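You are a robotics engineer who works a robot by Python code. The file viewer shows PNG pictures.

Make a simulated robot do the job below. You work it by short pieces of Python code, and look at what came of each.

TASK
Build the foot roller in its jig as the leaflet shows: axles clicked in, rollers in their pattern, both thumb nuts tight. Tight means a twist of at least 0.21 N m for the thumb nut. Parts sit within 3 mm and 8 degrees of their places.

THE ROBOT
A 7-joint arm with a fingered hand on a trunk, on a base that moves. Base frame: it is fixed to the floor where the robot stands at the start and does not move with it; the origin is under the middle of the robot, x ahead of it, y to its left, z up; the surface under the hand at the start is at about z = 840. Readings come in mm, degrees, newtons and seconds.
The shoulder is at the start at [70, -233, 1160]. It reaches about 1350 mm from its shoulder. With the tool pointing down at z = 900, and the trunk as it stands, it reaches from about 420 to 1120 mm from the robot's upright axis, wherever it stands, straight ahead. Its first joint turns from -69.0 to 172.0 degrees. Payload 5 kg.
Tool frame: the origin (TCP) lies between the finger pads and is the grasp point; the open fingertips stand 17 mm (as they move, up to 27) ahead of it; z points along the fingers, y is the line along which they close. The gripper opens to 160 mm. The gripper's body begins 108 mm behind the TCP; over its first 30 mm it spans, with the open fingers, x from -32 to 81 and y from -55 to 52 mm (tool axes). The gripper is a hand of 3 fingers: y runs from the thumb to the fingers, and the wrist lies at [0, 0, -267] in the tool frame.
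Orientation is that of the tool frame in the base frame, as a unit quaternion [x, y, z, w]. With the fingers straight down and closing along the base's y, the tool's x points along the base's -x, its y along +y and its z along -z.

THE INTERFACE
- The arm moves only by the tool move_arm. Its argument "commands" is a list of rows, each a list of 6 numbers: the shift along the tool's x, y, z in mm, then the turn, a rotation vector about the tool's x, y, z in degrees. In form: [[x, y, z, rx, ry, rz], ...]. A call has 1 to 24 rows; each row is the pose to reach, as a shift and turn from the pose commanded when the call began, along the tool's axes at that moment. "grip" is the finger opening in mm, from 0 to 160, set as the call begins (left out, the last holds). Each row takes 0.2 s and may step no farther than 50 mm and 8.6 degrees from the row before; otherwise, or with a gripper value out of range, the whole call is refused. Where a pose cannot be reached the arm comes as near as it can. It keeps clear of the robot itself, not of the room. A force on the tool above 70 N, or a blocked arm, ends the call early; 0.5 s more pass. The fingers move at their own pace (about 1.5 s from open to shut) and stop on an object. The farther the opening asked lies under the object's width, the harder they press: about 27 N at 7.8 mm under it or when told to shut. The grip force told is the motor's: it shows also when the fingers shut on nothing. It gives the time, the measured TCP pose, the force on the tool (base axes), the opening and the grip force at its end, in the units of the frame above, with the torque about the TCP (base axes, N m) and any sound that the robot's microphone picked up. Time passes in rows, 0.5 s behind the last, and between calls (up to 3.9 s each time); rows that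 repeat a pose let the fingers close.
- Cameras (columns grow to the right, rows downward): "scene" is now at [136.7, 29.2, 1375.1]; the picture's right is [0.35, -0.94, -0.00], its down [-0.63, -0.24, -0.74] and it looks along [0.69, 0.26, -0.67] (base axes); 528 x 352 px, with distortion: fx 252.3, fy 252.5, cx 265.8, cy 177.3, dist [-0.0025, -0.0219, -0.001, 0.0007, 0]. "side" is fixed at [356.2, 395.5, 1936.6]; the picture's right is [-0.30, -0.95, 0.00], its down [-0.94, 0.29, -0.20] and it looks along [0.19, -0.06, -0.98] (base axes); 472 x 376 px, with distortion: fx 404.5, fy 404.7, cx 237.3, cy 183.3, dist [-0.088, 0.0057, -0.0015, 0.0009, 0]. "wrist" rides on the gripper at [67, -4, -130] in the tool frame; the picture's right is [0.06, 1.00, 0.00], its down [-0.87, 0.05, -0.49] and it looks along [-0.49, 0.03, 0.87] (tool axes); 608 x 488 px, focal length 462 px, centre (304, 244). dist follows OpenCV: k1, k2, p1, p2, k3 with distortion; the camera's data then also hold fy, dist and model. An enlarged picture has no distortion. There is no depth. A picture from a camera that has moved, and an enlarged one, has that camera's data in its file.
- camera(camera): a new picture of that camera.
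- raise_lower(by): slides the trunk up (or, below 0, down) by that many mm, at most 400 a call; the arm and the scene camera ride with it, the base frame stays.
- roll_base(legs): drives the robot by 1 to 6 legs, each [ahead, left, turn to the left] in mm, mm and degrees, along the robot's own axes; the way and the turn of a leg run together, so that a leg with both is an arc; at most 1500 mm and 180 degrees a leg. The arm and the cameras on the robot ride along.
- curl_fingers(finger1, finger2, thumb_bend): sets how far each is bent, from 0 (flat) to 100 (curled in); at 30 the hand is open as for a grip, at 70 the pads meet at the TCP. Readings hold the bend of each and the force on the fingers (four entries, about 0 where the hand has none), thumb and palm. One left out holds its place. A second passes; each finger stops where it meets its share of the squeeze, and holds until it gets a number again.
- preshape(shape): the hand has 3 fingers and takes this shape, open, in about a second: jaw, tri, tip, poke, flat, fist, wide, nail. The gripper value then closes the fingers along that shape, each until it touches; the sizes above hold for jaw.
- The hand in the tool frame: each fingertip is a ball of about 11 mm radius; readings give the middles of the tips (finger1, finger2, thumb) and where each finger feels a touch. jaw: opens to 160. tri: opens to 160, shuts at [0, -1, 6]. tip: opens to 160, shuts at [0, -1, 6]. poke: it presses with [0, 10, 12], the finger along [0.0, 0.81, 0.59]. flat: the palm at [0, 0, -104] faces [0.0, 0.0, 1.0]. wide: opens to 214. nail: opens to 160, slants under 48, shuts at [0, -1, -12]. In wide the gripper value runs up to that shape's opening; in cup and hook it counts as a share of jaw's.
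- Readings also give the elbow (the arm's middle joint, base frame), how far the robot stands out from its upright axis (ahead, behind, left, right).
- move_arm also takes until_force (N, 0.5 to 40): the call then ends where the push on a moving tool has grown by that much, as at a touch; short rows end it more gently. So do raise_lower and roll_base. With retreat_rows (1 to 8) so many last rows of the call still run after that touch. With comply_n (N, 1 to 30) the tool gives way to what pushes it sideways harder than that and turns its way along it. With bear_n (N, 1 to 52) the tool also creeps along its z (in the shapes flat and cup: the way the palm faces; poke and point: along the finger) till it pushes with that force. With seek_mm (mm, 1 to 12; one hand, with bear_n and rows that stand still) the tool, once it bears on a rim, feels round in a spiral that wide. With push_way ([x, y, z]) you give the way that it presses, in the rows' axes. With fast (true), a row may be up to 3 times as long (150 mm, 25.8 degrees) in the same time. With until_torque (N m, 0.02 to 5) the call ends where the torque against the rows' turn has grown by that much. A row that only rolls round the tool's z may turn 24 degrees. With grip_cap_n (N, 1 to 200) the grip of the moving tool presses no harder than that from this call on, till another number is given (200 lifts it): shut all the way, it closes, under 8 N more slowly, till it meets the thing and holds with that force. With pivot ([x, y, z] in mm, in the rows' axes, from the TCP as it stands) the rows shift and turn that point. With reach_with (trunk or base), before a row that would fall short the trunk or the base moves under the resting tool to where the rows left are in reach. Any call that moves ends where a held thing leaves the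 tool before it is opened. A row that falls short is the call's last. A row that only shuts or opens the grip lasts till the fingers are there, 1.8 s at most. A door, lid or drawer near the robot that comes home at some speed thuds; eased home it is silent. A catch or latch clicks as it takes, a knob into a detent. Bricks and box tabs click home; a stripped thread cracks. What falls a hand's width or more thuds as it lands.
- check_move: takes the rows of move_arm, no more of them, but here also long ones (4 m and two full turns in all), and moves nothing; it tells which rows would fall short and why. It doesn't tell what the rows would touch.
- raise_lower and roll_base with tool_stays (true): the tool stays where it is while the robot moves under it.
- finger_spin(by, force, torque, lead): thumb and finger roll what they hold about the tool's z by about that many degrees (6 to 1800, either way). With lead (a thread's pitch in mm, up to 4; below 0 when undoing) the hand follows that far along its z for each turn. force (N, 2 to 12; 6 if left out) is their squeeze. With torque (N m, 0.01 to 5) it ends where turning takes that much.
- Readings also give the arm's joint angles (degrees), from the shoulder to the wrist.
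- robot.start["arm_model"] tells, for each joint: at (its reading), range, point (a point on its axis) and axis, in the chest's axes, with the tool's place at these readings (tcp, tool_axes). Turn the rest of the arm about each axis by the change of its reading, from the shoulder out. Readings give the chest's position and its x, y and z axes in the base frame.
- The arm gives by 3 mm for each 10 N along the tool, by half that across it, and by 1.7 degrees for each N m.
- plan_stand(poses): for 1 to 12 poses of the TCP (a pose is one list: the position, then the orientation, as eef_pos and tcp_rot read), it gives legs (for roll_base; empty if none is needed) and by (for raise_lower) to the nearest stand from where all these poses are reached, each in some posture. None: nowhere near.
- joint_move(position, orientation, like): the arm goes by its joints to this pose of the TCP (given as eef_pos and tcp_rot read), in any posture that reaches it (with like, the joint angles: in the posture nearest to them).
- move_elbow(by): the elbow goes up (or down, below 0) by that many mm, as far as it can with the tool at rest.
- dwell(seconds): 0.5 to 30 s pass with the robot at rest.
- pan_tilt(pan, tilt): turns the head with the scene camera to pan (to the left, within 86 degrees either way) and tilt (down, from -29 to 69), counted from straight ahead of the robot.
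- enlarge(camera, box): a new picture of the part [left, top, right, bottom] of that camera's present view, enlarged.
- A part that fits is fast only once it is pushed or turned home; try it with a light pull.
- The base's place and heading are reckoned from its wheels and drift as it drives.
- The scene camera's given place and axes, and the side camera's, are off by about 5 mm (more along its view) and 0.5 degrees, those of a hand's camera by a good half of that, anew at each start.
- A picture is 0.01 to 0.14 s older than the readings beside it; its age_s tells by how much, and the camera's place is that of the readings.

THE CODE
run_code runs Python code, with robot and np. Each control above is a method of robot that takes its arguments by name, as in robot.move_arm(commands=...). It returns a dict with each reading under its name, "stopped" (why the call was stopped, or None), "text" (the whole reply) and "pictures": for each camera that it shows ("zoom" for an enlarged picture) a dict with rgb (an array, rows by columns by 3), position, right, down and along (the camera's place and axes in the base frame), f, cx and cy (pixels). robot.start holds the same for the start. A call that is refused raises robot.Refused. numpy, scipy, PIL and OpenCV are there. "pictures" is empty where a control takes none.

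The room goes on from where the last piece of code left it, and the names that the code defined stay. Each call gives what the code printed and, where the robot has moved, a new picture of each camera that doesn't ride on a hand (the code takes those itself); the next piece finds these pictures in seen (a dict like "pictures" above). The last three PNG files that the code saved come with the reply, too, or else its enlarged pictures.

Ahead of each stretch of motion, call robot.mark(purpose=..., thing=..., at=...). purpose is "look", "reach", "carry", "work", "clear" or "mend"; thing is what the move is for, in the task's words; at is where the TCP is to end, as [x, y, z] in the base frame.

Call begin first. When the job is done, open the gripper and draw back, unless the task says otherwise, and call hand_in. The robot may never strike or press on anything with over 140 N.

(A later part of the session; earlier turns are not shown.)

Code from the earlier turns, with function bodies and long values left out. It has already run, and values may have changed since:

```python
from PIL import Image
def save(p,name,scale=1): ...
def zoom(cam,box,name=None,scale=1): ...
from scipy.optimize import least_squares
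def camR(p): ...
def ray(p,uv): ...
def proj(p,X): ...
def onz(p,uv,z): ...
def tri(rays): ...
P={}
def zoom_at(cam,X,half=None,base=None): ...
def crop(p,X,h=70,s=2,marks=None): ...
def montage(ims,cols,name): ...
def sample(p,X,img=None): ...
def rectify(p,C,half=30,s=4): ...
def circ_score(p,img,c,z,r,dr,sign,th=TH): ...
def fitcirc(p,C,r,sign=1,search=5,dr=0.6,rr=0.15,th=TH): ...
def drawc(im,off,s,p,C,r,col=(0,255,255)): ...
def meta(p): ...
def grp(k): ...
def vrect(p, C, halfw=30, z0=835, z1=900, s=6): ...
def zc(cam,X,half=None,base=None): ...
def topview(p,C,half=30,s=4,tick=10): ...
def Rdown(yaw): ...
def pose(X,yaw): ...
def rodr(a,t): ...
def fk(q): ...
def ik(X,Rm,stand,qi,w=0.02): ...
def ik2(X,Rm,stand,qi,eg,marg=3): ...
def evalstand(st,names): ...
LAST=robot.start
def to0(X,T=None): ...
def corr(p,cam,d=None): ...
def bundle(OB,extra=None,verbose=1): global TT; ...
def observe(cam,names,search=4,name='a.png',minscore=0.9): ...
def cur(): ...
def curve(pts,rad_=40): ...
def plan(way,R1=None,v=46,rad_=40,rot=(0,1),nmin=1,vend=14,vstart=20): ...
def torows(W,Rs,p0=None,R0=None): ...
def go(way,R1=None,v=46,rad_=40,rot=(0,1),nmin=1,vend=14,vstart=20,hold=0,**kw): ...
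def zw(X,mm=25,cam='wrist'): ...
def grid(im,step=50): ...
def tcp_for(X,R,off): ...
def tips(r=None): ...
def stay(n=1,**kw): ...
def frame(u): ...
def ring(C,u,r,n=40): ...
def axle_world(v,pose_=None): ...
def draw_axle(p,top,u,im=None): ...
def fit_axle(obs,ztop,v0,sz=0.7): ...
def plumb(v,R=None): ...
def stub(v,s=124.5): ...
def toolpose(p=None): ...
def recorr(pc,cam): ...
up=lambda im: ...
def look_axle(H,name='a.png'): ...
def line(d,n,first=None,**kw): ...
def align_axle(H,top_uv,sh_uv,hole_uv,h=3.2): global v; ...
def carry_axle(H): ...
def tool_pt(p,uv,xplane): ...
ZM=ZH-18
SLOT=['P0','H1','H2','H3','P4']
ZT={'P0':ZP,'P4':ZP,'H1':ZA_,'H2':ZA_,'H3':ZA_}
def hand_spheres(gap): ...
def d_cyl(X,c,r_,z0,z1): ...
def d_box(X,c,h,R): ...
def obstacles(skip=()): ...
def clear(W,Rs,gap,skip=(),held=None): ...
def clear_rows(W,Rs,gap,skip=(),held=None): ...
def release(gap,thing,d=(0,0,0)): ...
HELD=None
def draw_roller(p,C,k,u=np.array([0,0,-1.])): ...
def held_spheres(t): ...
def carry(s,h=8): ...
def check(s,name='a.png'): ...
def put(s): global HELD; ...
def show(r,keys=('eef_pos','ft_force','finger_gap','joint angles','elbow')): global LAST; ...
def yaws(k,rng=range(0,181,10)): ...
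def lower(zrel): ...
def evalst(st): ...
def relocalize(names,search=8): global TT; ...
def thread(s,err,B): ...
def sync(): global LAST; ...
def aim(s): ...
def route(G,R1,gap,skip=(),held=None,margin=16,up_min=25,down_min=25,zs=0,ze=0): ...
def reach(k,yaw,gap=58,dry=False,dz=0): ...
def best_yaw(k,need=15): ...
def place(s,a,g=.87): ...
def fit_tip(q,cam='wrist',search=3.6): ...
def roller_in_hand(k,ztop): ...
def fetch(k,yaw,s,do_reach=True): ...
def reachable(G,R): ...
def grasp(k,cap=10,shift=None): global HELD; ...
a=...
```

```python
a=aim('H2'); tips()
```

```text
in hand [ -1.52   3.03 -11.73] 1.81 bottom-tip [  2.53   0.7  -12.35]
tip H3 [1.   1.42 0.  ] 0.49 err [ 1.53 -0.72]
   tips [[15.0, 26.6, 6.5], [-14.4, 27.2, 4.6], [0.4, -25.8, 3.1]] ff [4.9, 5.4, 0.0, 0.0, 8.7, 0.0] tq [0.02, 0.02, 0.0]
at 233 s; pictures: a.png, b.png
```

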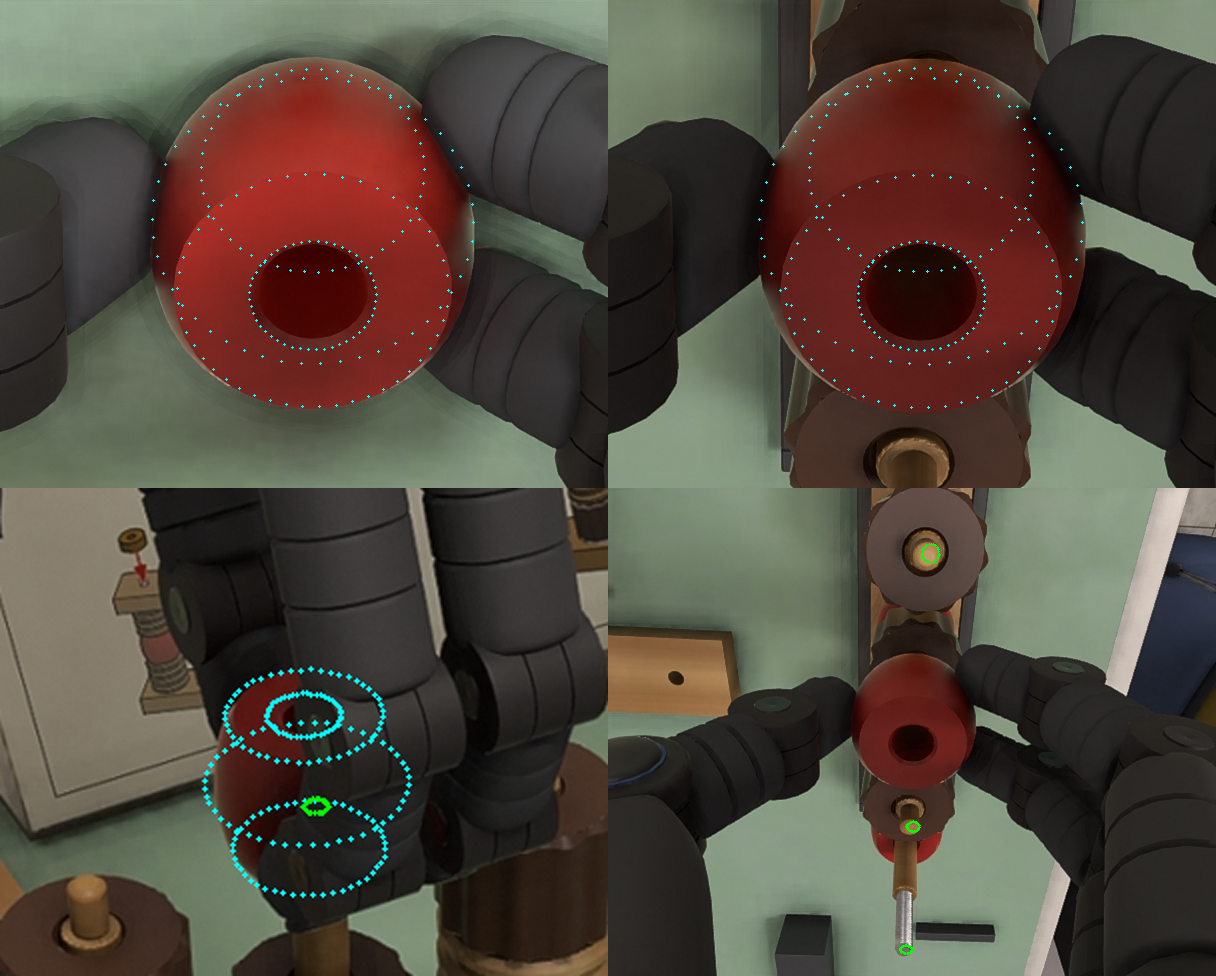

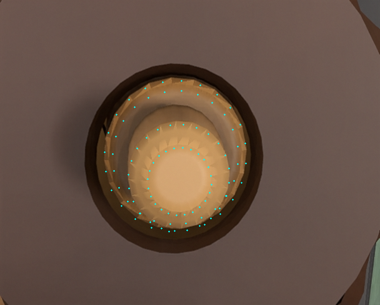

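```python
z0=cur()[0][2]; a=None
r=line([0,0,-12],5,first=[-1.6,.7,0],until_force=5.5); sync(); print(cur()[0][2]-z0)
if not r['stopped'] and r['ft_force'][2]<2.5:
    r=lower(962.5); tips()
    if not r['stopped'] and abs(r['ft_force'][2])<4:
        put('H2')
        yw=best_yaw('L6',18)
        if reachable(np.r_[P['L6'][:2],881],Rdown(yw)): a=fetch('L6',yw,'P0')
```

```text
t=233.9  rpy [ 0.1  0.1 91. ] eef_pos=[546.4, 227.7, 983.9] ft_force=[0.1, -0.3, 0.8] finger_gap=34.0 joint angles=[130.9, 32.9, -119.5, 121.2, -68.1, 25.8, -19.0] elbow=[283.0, -96.4, 1465.9] 
-11.074754878437716
t=234.6  rpy [ 0.  0. 91.] eef_pos=[546.7, 229.5, 962.4] ft_force=[0.8, -0.3, 0.7] finger_gap=34.0 joint angles=[129.2, 32.9, -119.8, 121.7, -67.5, 23.7, -18.4] elbow=[295.7, -97.3, 1450.8] 
   tips [[15.0, 26.6, 6.5], [-14.4, 27.2, 4.6], [0.4, -25.8, 3.1]] ff [4.9, 4.7, 0.1, 0.1, 9.1, 0.0] tq [-0.03, -0.02, 0.02]
t=235.8  rpy [ 0.  0. 91.] ft_force=[-0.5, 0.4, -0.4] finger_gap=56.0 {'mean force': [0.57, -0.15, -0.08]}
yaw L6 (90, (63.9, 'rack'))
every row is in reach
route [[546.0, 229.0, 1045.0], [771.0, 505.0, 966.0], [771.0, 505.0, 881.0]] [70. 63.] ends 8 9
t=239.5  rpy [-0.  -0.2 91.5] eef_pos=[769.6, 505.5, 881.8] ft_force=[-0.1, -0.8, -0.2] finger_gap=58.8 joint angles=[115.4, -2.1, -119.1, 81.9, -63.4, 29.0, -19.5] elbow=[485.9, 198.0, 1379.7] 
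off [-1.36 -0.07  1.13]
before closing [-0.79  1.18 -2.87] 1.51
t=240.7  rpy [-0.  -0.2 91.5] eef_pos=[769.6, 505.6, 881.7] ft_force=[0.9, -0.1, 0.6] finger_gap=35.7 joint angles=[115.4, -2.1, -119.1, 81.9, -63.4, 29.0, -19.5] elbow=[485.9, 198.0, 1379.7] {'mean force': [0.05, 0.01, -0.27]}
   tips [[15.0, 27.9, 5.4], [-14.5, 26.9, 5.8], [-0.1, -28.2, 4.3]] ff [3.2, 3.9, 0.1, 0.1, 6.7, 0.0] tq [0.01, 0.0, -0.01]
in hand [-1.56  2.75 -2.98] 1.47
route [[769.0, 505.0, 927.0], [543.0, 332.0, 1071.0], [543.0, 332.0, 1041.0]] [27. 24.] ends 68 4
t=243.4  rpy [ 0.   0.2 91.5] eef_pos=[543.8, 332.4, 1042.0] ft_force=[-0.3, 0.0, -0.8] finger_gap=35.7 joint angles=[132.0, 24.8, -111.3, 119.2, -69.4, 31.5, -10.9] elbow=[315.8, -27.8, 1499.6] 
off [-0.34 -1.06 -0.41] [-1.11 -1.71 -0.98]
in hand [-1.62  2.48 -2.98] 1.67 bottom-tip [-0.06 -1.09  7.58]
tip H1 [-0.15 -0.09  0.  ] 0.45 err [ 0.1 -1. ]
at 243 s; pictures: scene, side, a.png, b.png
```

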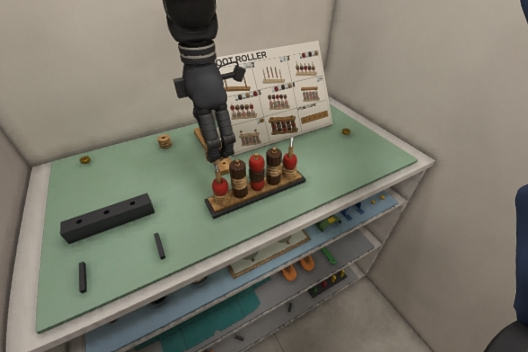

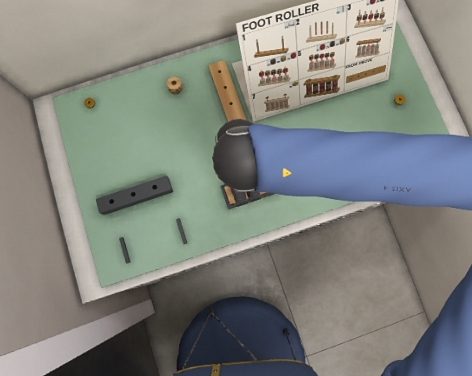

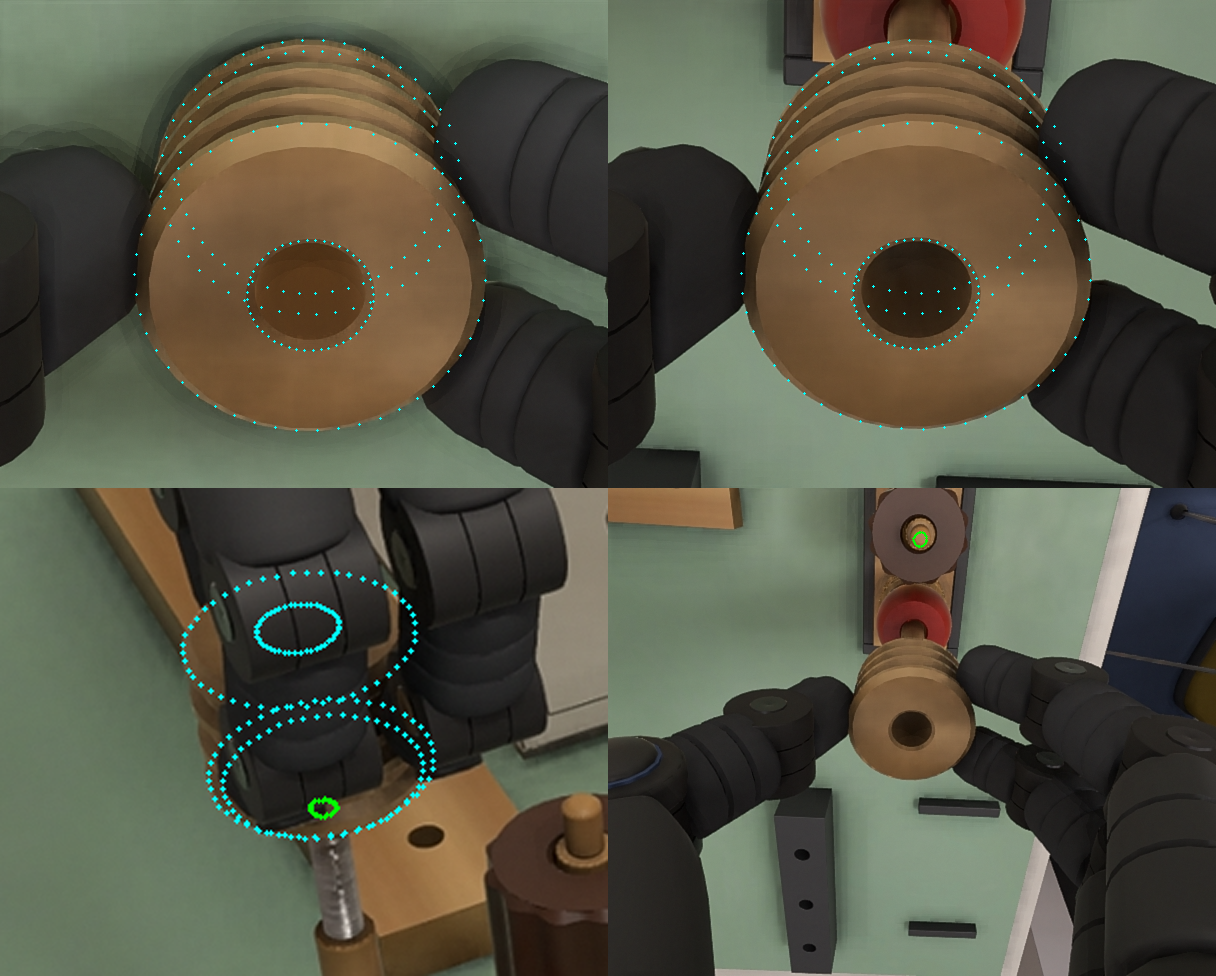

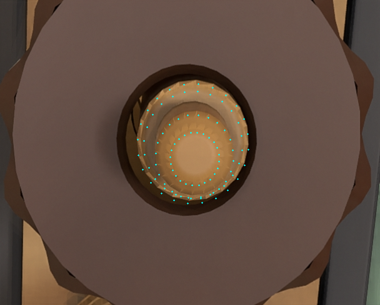

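```python
if place('P0',(np.array([.6,-1.2]),a[1])):
    yw=best_yaw('L5',18); a=None
    if reachable(np.r_[P['L5'][:2],881],Rdown(yw)): a=fetch('L5',yw,'P4')
```

```text
t=246.3  rpy [ 0.   0.2 91.5] eef_pos=[542.4, 332.4, 995.6] ft_force=[-0.3, 0.8, -1.0] finger_gap=35.6 
t=247.1  rpy [ 0.   0.2 91.5] eef_pos=[540.9, 333.2, 971.3] ft_force=[0.8, -0.5, 0.4] finger_gap=35.6 joint angles=[127.3, 24.3, -113.7, 121.5, -66.5, 24.9, -8.5] elbow=[347.9, -29.2, 1467.3] 
seat 967.8 at [541.38 333.53 970.84]
t=248.4  rpy [ 0.   0.2 91.5] ft_force=[-0.9, 1.0, -0.5] finger_gap=56.1 {'mean force': [0.37, 0.03, 0.02]}
yaw L5 (90, (32.4, 'walls'))
every row is in reach
route [[541.0, 334.0, 1060.0], [892.0, 415.0, 936.0], [892.0, 415.0, 881.0]] [70. 33.] ends 8 9
t=251.4  rpy [ 0.2  0.2 91.5] eef_pos=[892.6, 414.8, 882.0] ft_force=[0.5, -0.2, 0.8] finger_gap=57.7 joint angles=[112.1, -5.3, -128.2, 60.2, -64.7, 38.2, -37.2] elbow=[499.5, 226.7, 1350.4] 
off [ 0.49 -0.66  2.77]
before closing [-2.98  3.09 -1.23] 1.5
t=252.5  rpy [ 0.   0.2 91.5] eef_pos=[893.5, 417.6, 882.3] ft_force=[-0.6, 0.6, -0.5] finger_gap=34.1 joint angles=[112.0, -5.5, -128.2, 60.0, -64.7, 38.2, -37.1] elbow=[501.9, 227.0, 1350.0] {'mean force': [0.04, 0.19, 0.45]}
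   tips [[14.1, 26.7, 6.0], [-14.9, 27.1, 5.9], [0.1, -27.6, 4.9]] ff [4.2, 3.7, 0.1, 0.0, 8.2, 0.0] tq [0.01, -0.01, 0.01]
in hand [ 0.16  2.93 -1.94] 1.44
route [[892.0, 418.0, 929.0], [548.0, 125.0, 1057.0], [548.0, 125.0, 1042.0]] [27.  9.] ends 36 4
t=255.9  rpy [-0.2  0.  91. ] eef_pos=[546.7, 128.3, 1040.2] ft_force=[-0.2, 0.0, 0.3] finger_gap=34.1 joint angles=[138.2, 39.5, -125.0, 117.5, -72.6, 30.5, -32.0] elbow=[208.5, -135.3, 1481.6] 
off [-2.14  1.64 -4.4 ] [-0.34 -1.34 -2.14]
in hand [ 0.31  2.86 -1.94] 1.57 bottom-tip [-2.    1.44  3.59]
tip H1 [ 0.51 -1.06  0.  ] 0.41 err [-2.51  2.5 ]
at 256 s; pictures: scene, side, a.png, b.png
```

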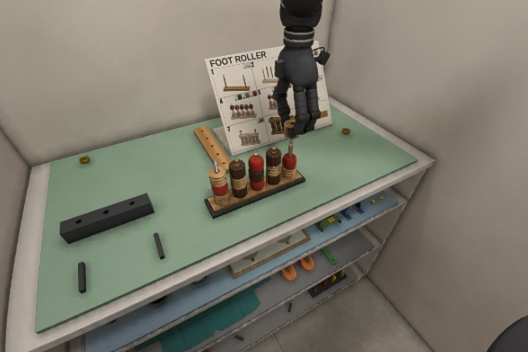

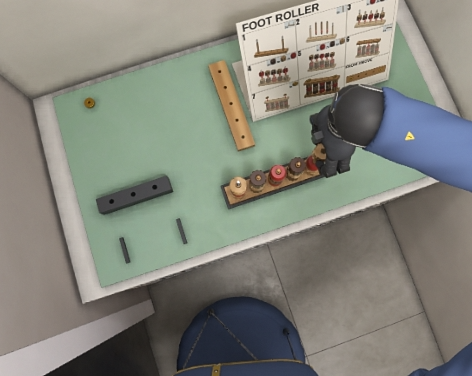

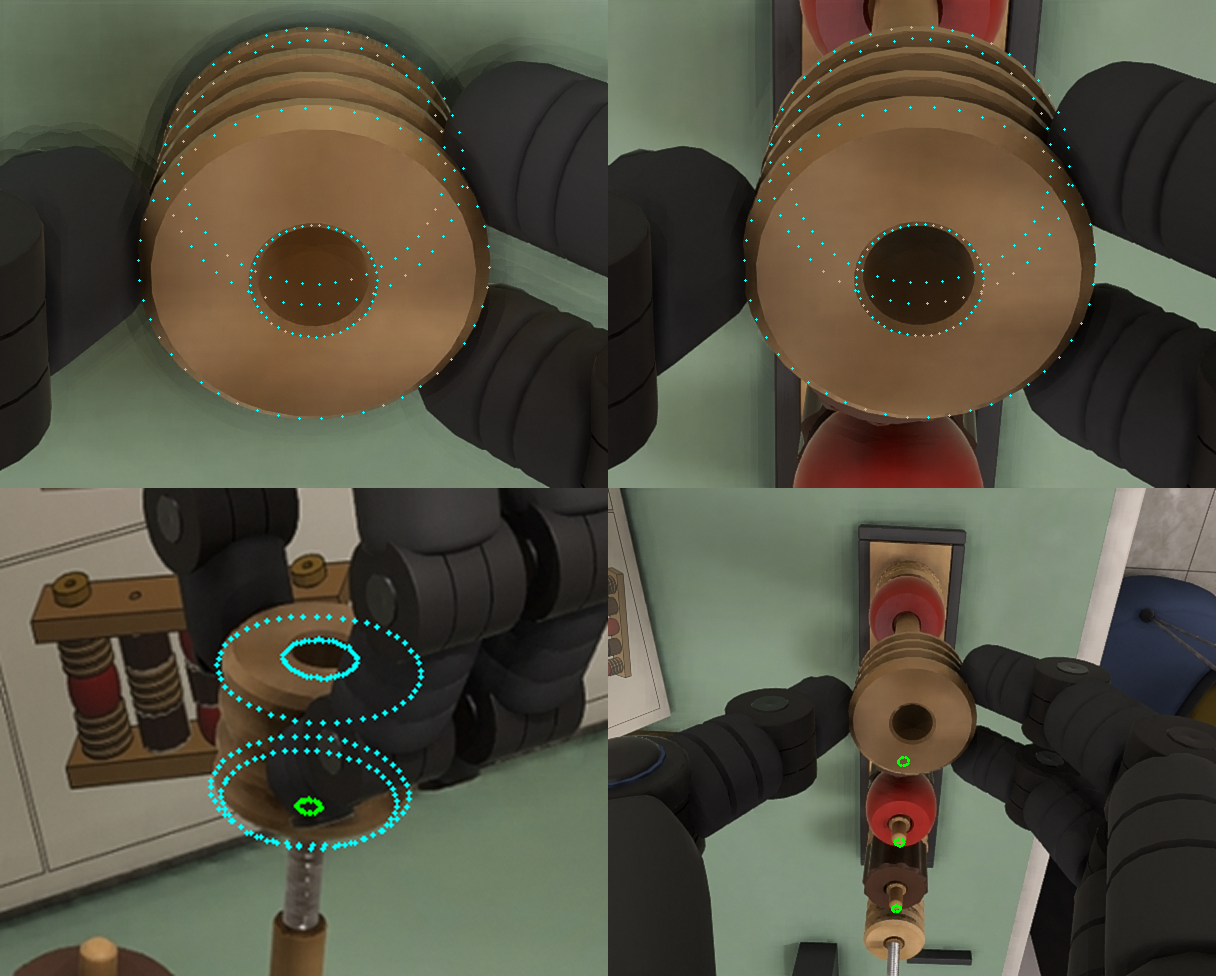

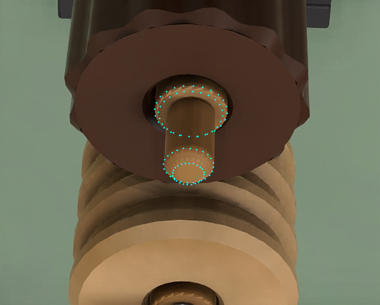

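```python
ok=place('P4',(np.array([-2.2,1.4]),a[1]))
# leaflet's left edge, measured anew
sdc=corr(robot.camera(camera='side')['pictures']['side'],'side')
z1=corr(zoom('side',[232,95,282,135]),'side'); z2=corr(zw(np.array([725,235,853.]),20,'scene'),'scene'); z3=corr(zoom('side',[205,35,275,115]),'side'); z4=corr(zw(np.array([877,236,1113.]),20,'scene'),'scene')
montage([grid(p['rgb']) for p in(z1,z2,z3,z4)],2,'a.png')
print({k:P[k].round(1).tolist() for k in('T0','T2','T4')})
```

```text
t=258.4 STOP stopped in row 9: the force on the tool changed by as much as was asked; the commanded pose now lies on the row's line, as far along as the tool got rpy [-0.2  0.  91. ] eef_pos=[549.1, 126.3, 1002.2] ft_force=[0.2, 0.2, 0.8] finger_gap=34.5 {'stopped in row 9': "the force on the tool changed by as much as was asked; the commanded pose now lies on the row's line, as far along as the tool got"}
NOT DOWN
{'T0': [683.5, 274.4, 868.6], 'T2': [787.6, 277.2, 868.6], 'T4': [891.6, 279.9, 868.6]}
at 258 s; pictures: scene, side, a.png
```

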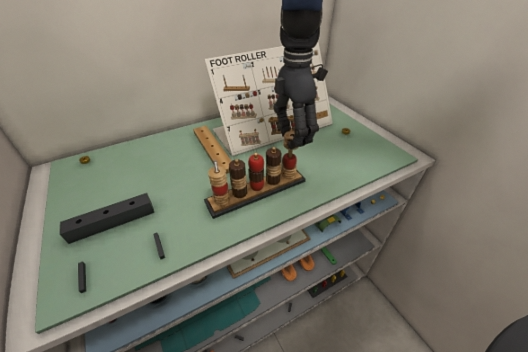

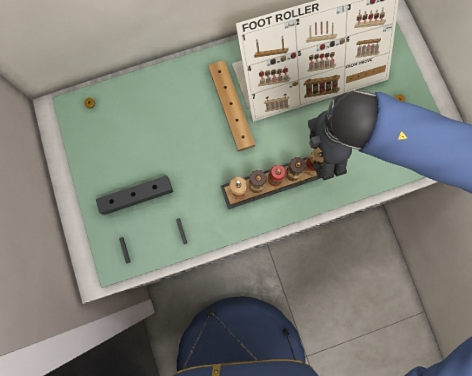

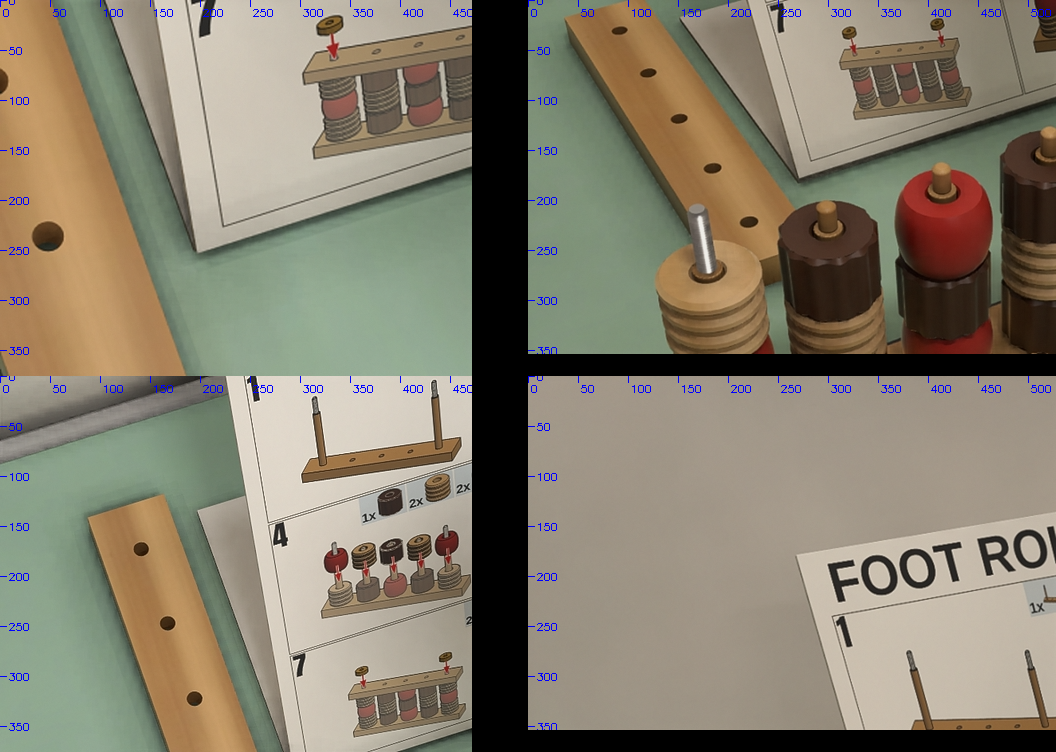

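```python
print('leaflet corner',tri([ray(z1,(197,252)),ray(z2,(271,178))]), 'foot back',onz(z3,(198,135),ZM+3))
B=check('P4'); tips()
p0,R0=cur(); d,s_,im=fit_tip('P4'); print(d,s_, 'top of roller - post',p0+R0.apply(HELD['now'])-P['P4']-d); Image.fromarray(im).save('c.png')
```

```text
leaflet corner (array([722.04, 232.55, 855.82]), array([0.35, 0.35])) foot back [913.34 235.87 853.8 ]
in hand [ 0.68  3.06 -1.94] 1.44 bottom-tip [ -1.19  -1.28 -32.65]
   tips [[14.1, 26.7, 6.0], [-14.9, 27.1, 5.9], [-0.3, -27.7, 3.9]] ff [5.2, 4.5, 0.0, 0.1, 8.7, 0.0] tq [-0.03, 0.01, 0.02]
[ 0.1  -0.12  0.  ] 0.37258389966018873 top of roller - post [-1.34 -1.12  1.35]
at 258 s; pictures: a.png, c.png
```

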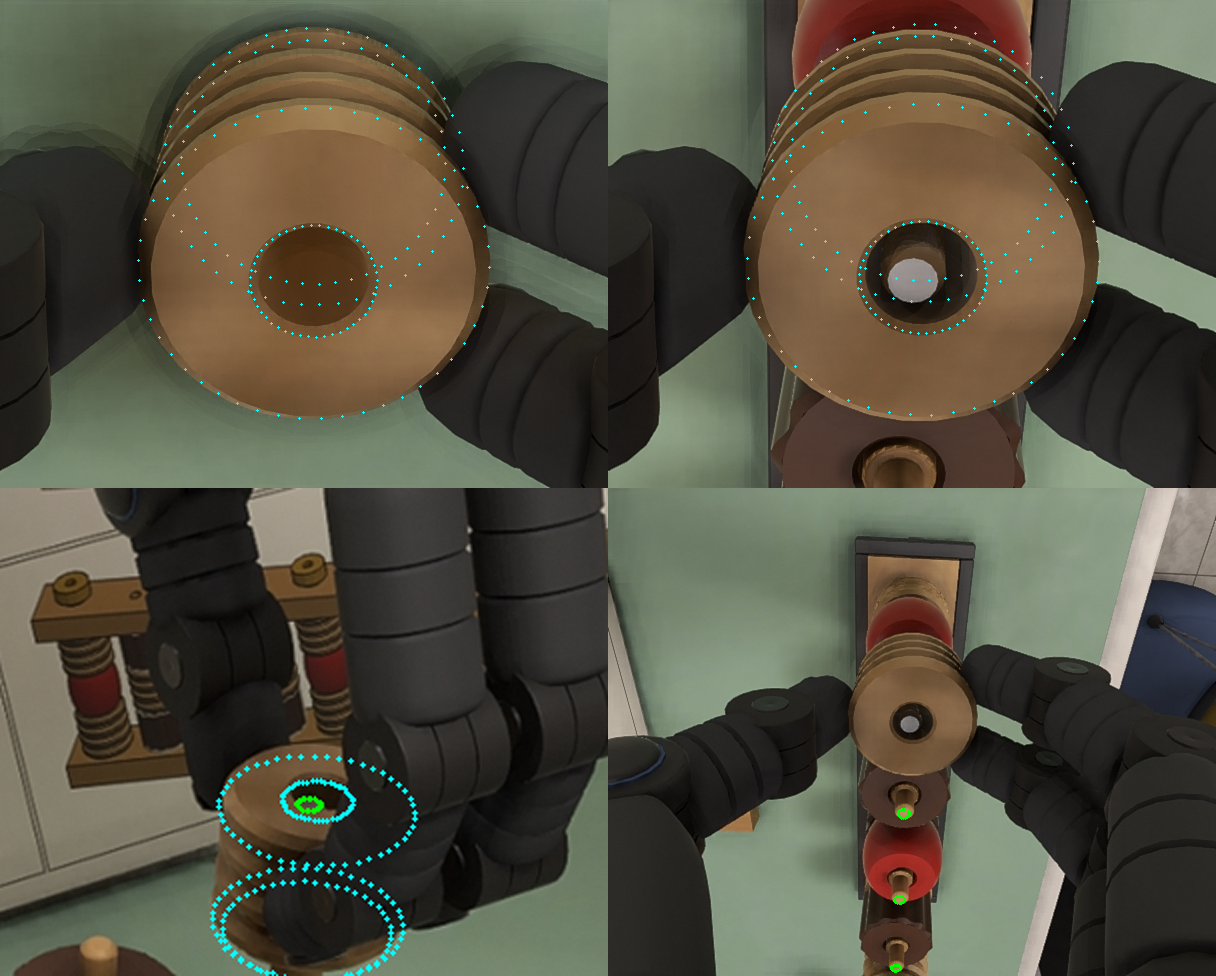

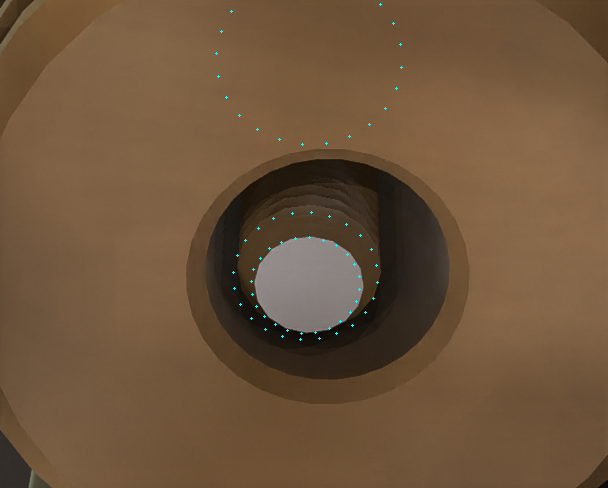

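```python
z0=cur()[0][2]; ok=False
r=line([0,0,-11],5,first=[1.,1.,0],until_force=5.5); sync(); print(cur()[0][2]-z0)
if not r['stopped'] and r['ft_force'][2]<2.5:
    r=lower(972); tips()
    if not r['stopped'] and abs(r['ft_force'][2])<4: put('P4'); ok=True
if ok:
    YR=np.degrees(np.arctan2(P['T4'][1]-P['T0'][1],P['T4'][0]-P['T0'][0])); RR_=Rdown(YR); ur=(P['T4']-P['T0'])/np.linalg.norm(P['T4']-P['T0'])
    G=P['T0']+ur*16; G[2]=ZM+18.5; print(YR,G,clear([G],[RR_],68))
    Gh=G+[0,0,28]
    rt=route(Gh,RR_,68,down_min=45,zs=1030)
    robot.mark(purpose='reach',thing='top rail',at=G.tolist())
    r=go(**rt,vend=10,grip=68); sync(); print(cur()[0]-Gh)
    o7,b7=observe('wrist',['T0','T1','T2','T3','T4'],search=4,name='b.png'); save(b7,'c.png',1.5)
```

```text
t=259.7  rpy [ 0.  0. 91.] eef_pos=[550.3, 126.5, 991.0] ft_force=[0.7, -0.6, -0.3] finger_gap=34.5 joint angles=[134.5, 40.0, -125.9, 118.6, -70.4, 26.2, -30.8] elbow=[227.1, -142.2, 1457.5] 
-10.331160645902855
t=260.5  rpy [ 0.  0. 91.] eef_pos=[549.5, 126.9, 971.4] ft_force=[0.5, 1.8, 0.6] finger_gap=34.5 joint angles=[132.9, 40.2, -126.0, 119.1, -69.6, 24.4, -30.3] elbow=[234.7, -146.2, 1444.8] 
   tips [[14.1, 26.7, 6.0], [-14.9, 27.1, 5.9], [-0.3, -27.7, 3.9]] ff [4.9, 4.6, 0.0, 0.0, 8.8, 0.0] tq [0.04, 0.0, 0.02]
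t=261.7  rpy [ 0.  0. 91.] ft_force=[-0.8, -0.1, -0.5] finger_gap=55.1 {'mean force': [0.08, 0.58, -0.02]}
1.5010632381062536 [699.51 274.82 869.3 ] [(5.1, 'leaf'), (8.3, 'rail'), (8.4, 'leaffoot')]
route [[548.0, 126.0, 1045.0], [700.0, 275.0, 972.0], [700.0, 275.0, 897.0]] [65. 57.] ends 13 18
t=265.2  rpy [-0.  -0.2  1.4] eef_pos=[700.3, 277.0, 898.7] ft_force=[-0.2, -0.4, -0.1] finger_gap=67.3 joint angles=[116.1, 22.0, -116.2, 99.5, -70.5, 20.7, 61.8] elbow=[407.3, -22.2, 1376.1] 
[2.09 2.17 1.44]
at 265 s; pictures: scene, side, b.png, c.png
```

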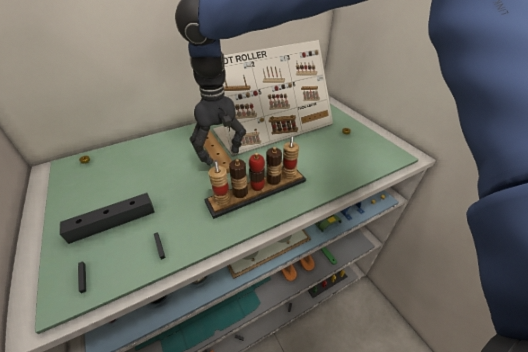

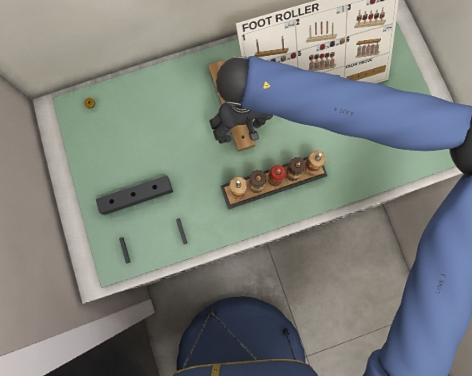

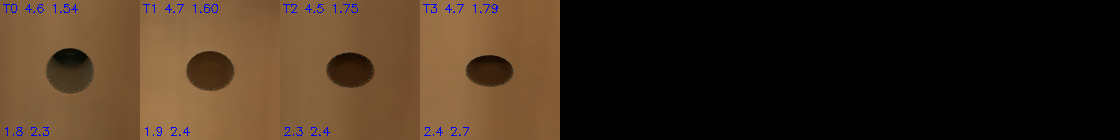

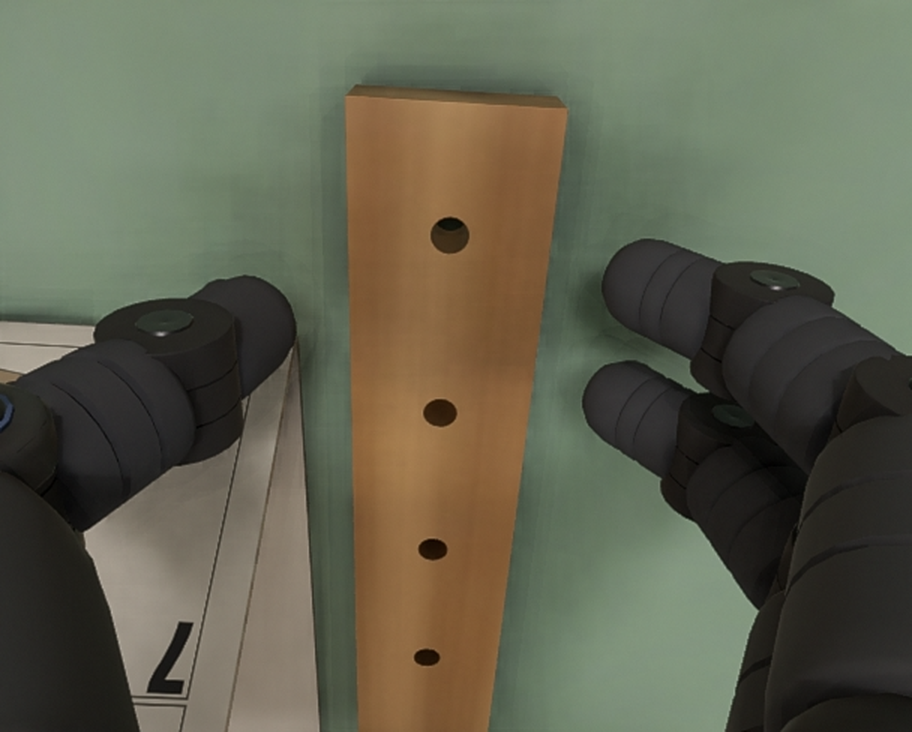

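```python
TIP={}; ims=[]
for cam in('side','scene'):
    for q in SLOT:
        X=np.r_[P[q][:2],ZT[q]]; p=corr(zw(X,10,cam),cam)
        if q[0]=='P' and cam=='side': C,r_,s_=fitcirc(p,X,3,-1,search=4,dr=.5); d=C-X
        else: d,s_,_=fit_tip(q,cam,3)
        TIP[cam,q]=X+d; print(cam,q,d,round(s_,2))
        im,off=crop(p,X+d,h=24,s=5); im=im.copy(); drawc(im,off,5,p,X+d,3 if q[0]=='P' else 2.5); ims.append(im)
montage(ims,5,'a.png')
r=line([0,0,869.3-np.mean([cur()[0][2],LAST['eef_raw'][2]])],7,first=[-1.0,-.3,0],until_force=2.5); sync(); print(cur()[0]); tips()
save(robot.camera(camera='wrist')['pictures']['wrist'],'c.png',1.5)
```

```text
side P0 [-0.94 -0.64  0.  ] 1.46
side H1 [-0.72 -0.65  0.  ] 0.46
side H2 [-0.77 -0.64  0.  ] 0.45
side H3 [-0.69 -0.66  0.  ] 0.45
side P4 [-0.54 -0.72  0.  ] 1.37
scene P0 [-1.16  0.06  0.  ] 0.32
scene H1 [ 0.02 -0.61  0.  ] 0.38
scene H2 [-1.09  0.28  0.  ] 0.35
scene H3 [-0.8   0.22  0.  ] 0.35
scene P4 [-2.73  1.09  0.  ] 0.27
t=267.5 STOP stopped in row 7: the force on the tool changed by as much as was asked; the commanded pose now lies on the row's line, as far along as the tool got rpy [ 0.2 -0.1  1.6] eef_pos=[701.5, 275.8, 870.4] ft_force=[-0.5, 0.1, 1.8] finger_gap=67.5 joint angles=[114.3, 22.0, -117.0, 99.6, -69.0, 18.9, 62.0] elbow=[415.7, -20.6, 1360.8] {'stopped in row 7': "the force on the tool changed by as much as was asked; the commanded pose now lies on the row's line, as far along as the tool got"}
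[700.84 274.87 870.42]
   tips [[15.1, 43.6, 5.9], [-14.8, 44.3, 6.4], [0.5, -46.2, 4.0]] ff [1.6, 0.1, 0.0, 0.0, 0.0, 0.0] tq [0.09, 0.03, 0.0]
at 268 s; pictures: scene, side, a.png, c.png
```

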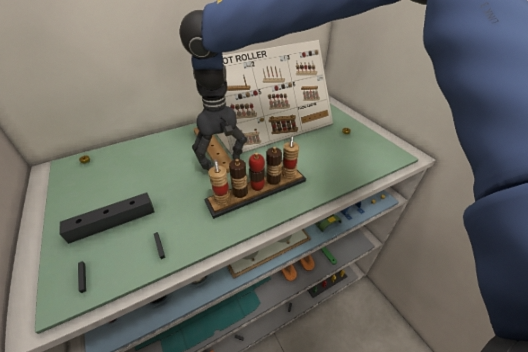

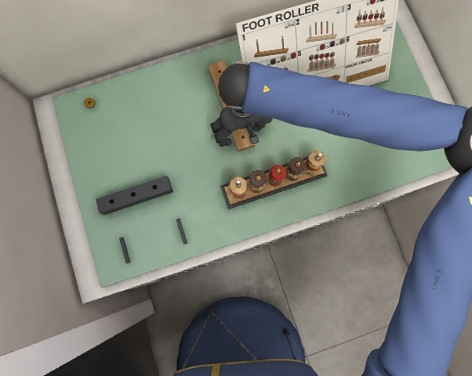

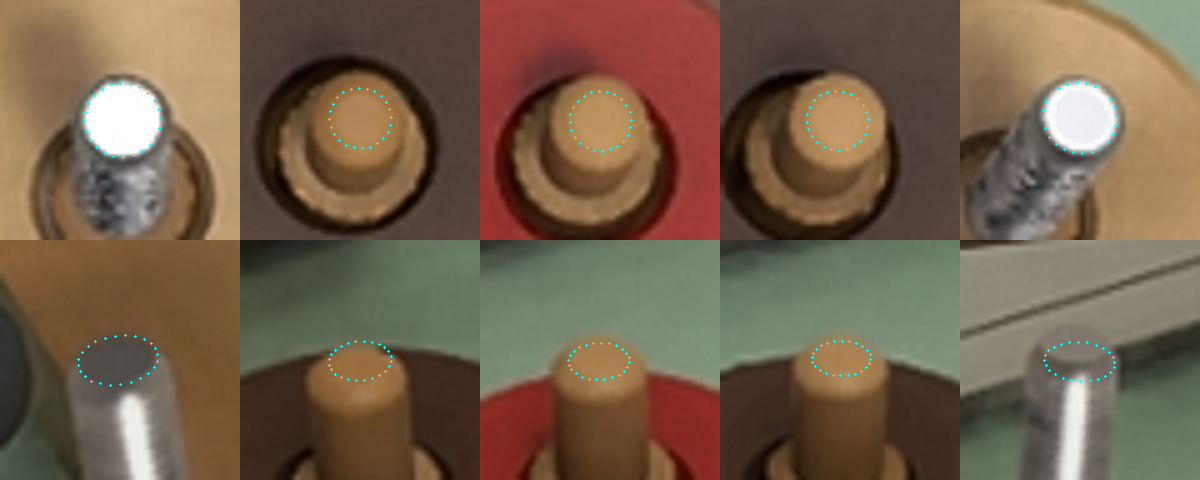

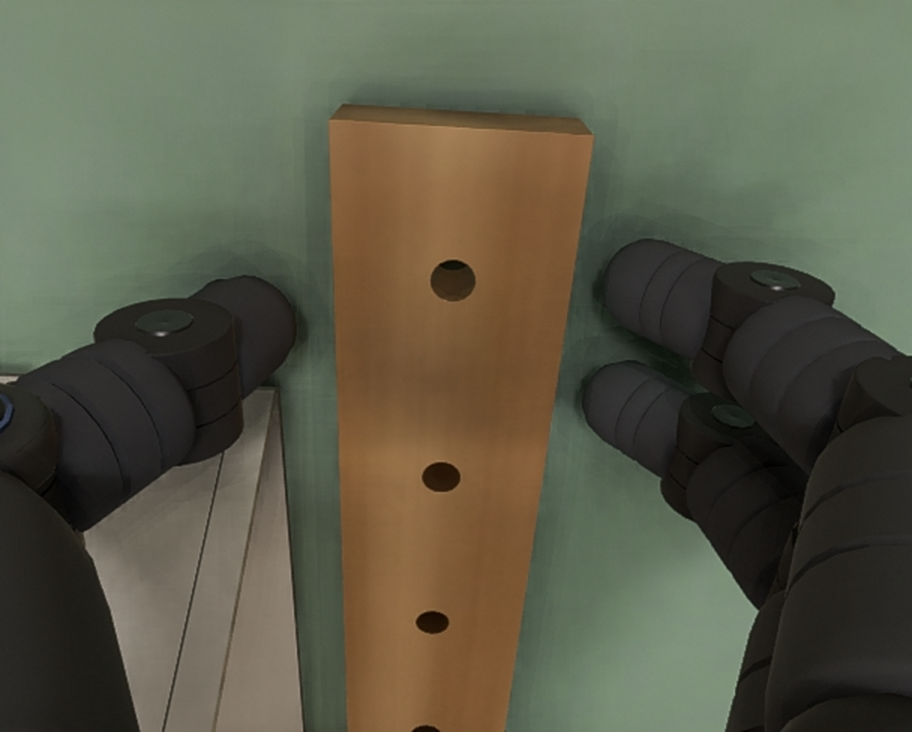

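```python
r=show(robot.move_arm(commands=[[0,.8,-.3,-2,0,0]]*2,pivot=[0,44,6],grip=57)); tips()
r=stay(1,grip=0,grip_cap_n=200); sync(); tips(); print(r.get('touch'),r['grasp_force'],cur()[0])
b8=robot.camera(camera='wrist')['pictures']['wrist']; save(b8,'c.png',1.5)
```

```text
t=268.4  rpy [ 2.1 -0.   1.5] eef_pos=[702.0, 276.2, 870.6] ft_force=[0.7, 1.1, 4.0] finger_gap=52.8 joint angles=[113.9, 23.1, -116.5, 99.6, -68.1, 19.5, 61.5] elbow=[409.8, -32.8, 1358.3] 
   tips [[14.8, 36.2, 6.1], [-14.8, 36.5, 6.3], [-0.3, -35.5, 4.2]] ff [0.2, 0.0, 0.0, 0.0, 4.5, 0.1] tq [-0.16, -0.01, -0.02]
t=269.7  rpy [ 2.2 -0.1  1.5] eef_pos=[701.6, 275.6, 871.4] ft_force=[0.9, -1.8, 2.4] finger_gap=46.8 joint angles=[113.9, 23.1, -116.5, 99.6, -68.2, 19.4, 61.5] elbow=[408.9, -31.6, 1355.6] {'mean force': [-0.2, 0.44, 4.37]}
   tips [[15.4, 30.6, 5.3], [-15.0, 32.1, 5.4], [-0.3, -35.5, 4.2]] ff [11.2, 11.8, 0.1, 0.1, 26.8, 0.1] tq [-0.15, -0.01, 0.0]
[[15.1, 23.5, 5.0], [-16.0, 23.7, 5.5], [0.5, -27.7, 6.4]] 27.3 [702.58 275.86 870.07]
at 270 s; pictures: scene, side, c.png
```

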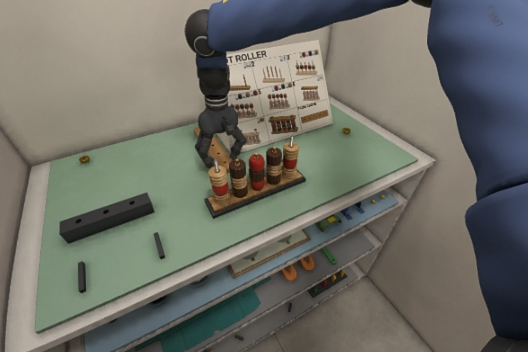

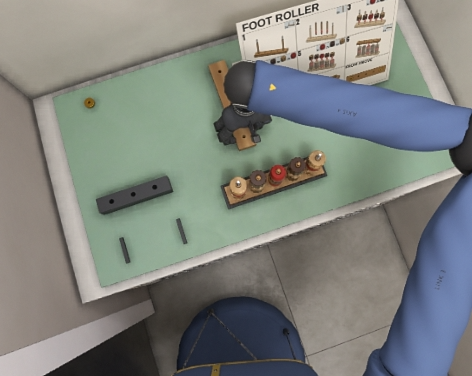

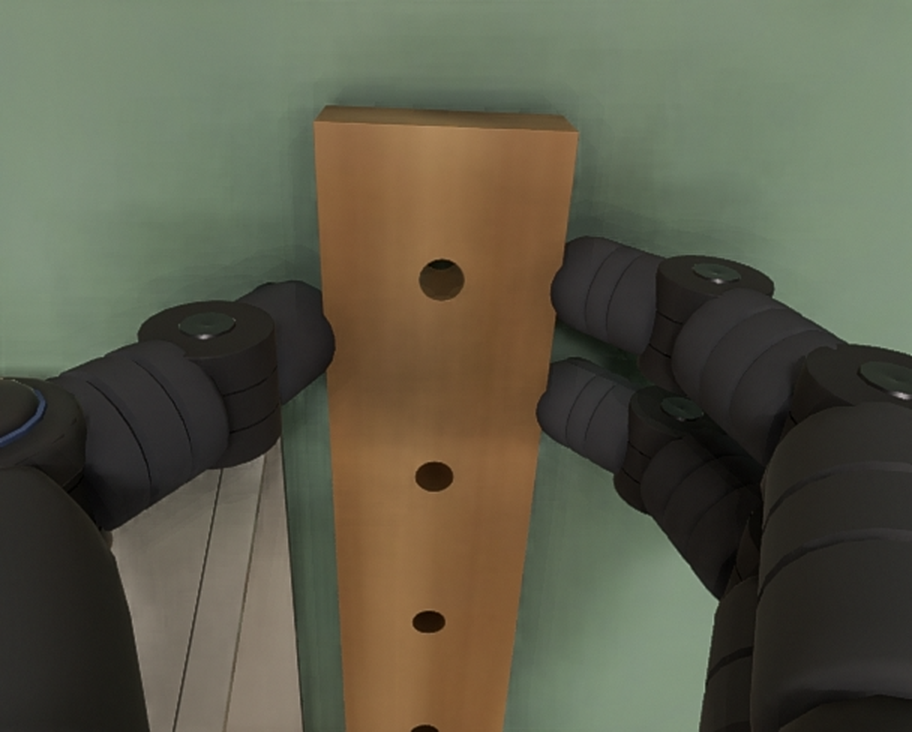

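```python
def rail_holes(n=4,search=3,name=None,guess=None):
    # holes as seen by the wrist camera -> pose of the rail's line in the tool frame
    p0,R0=cur(); out=[];ims=[]
    for i in range(n):
        X=p0+R0.apply(guess[0]+guess[1]*52*i); b=corr(robot.camera(camera='wrist')['pictures']['wrist'],'wrist'); uv=proj(b,X)
        if not(10<uv[1]<478): continue
        p=corr(zw(X,14),'wrist'); C,r_,s_=fitcirc(p,X,4.5,1,search=search,dr=.4)
        im=p['rgb'].astype(np.uint8).copy(); drawc(im,(0,0),1,p,C,r_); ims.append(im[::2,::2]); out.append((i,p,proj(p,C),r_,s_))
    if name: montage(ims,4,name)
    def f(x):
        u=np.array([-1,x[3],x[4]]); u/=np.linalg.norm(u)
        return np.concatenate([(proj(p,p0+R0.apply(x[:3]+u*52*i))-uv)*150/p['f']/.1 for i,p,uv,_,_ in out]+[[(x[2]-guess[0][2])/1.5]])
    g=guess[1]/-guess[1][0]; o=least_squares(f,np.r_[guess[0],g[1],g[2]]); u=np.array([-1,o.x[3],o.x[4]]); u/=np.linalg.norm(u)
    print('T0',o.x[:3],'yaw,droop',np.degrees(o.x[3:]),'res',o.fun.round(1),[round(q[3],2) for q in out]); return o.x[:3],u
p0,R0=cur(); RAIL=(R0.inv().apply(P['T0']+[1.5,0,0]-p0),R0.inv().apply(ur))
RAIL=rail_holes(guess=RAIL)
robot.mark(purpose='carry',thing='top rail',at=[548,143,1030])
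r=go([p0+[0,2,8],p0+[0,12,25]],v=7,vstart=4,vend=5,hold=1); sync(); tips(); print(r.get('touch'))
RAIL=rail_holes(guess=RAIL,search=6,name='b.png')
save(robot.camera(camera='wrist')['pictures']['wrist'],'c.png',1.5); save(zoom('scene',[170,95,270,180]),'a.png',2)
```

```text
T0 [16.29 -1.37  1.16] yaw,droop [0.76 0.16] res [ 0.1  0.1 -0.2 -0.1  0.1  0.1 -0.1] [4.64, 4.67, 4.72]
t=271.0  rpy [2.3 0.1 1.5] eef_pos=[700.1, 288.3, 896.3] ft_force=[0.7, -0.3, -1.2] finger_gap=46.2 joint angles=[115.1, 22.5, -115.1, 99.3, -69.5, 21.2, 62.0] elbow=[407.7, -25.2, 1365.8] 
   tips [[15.4, 30.6, 5.3], [-14.9, 31.7, 6.3], [-0.3, -35.5, 4.2]] ff [12.5, 11.5, 0.0, 0.1, 24.2, 0.1] tq [-0.02, 0.12, -0.02]
[[15.6, 23.3, 5.4], [-15.0, 23.8, 6.3], [-0.3, -26.2, 3.8]]
T0 [16.07 -1.07  0.92] yaw,droop [0.76 2.45] res [ 0.   0.1 -0.  -0.1  0.   0.1 -0.2] [4.65, 4.53, 4.39]
at 271 s; pictures: scene, side, b.png, c.png, a.png
```

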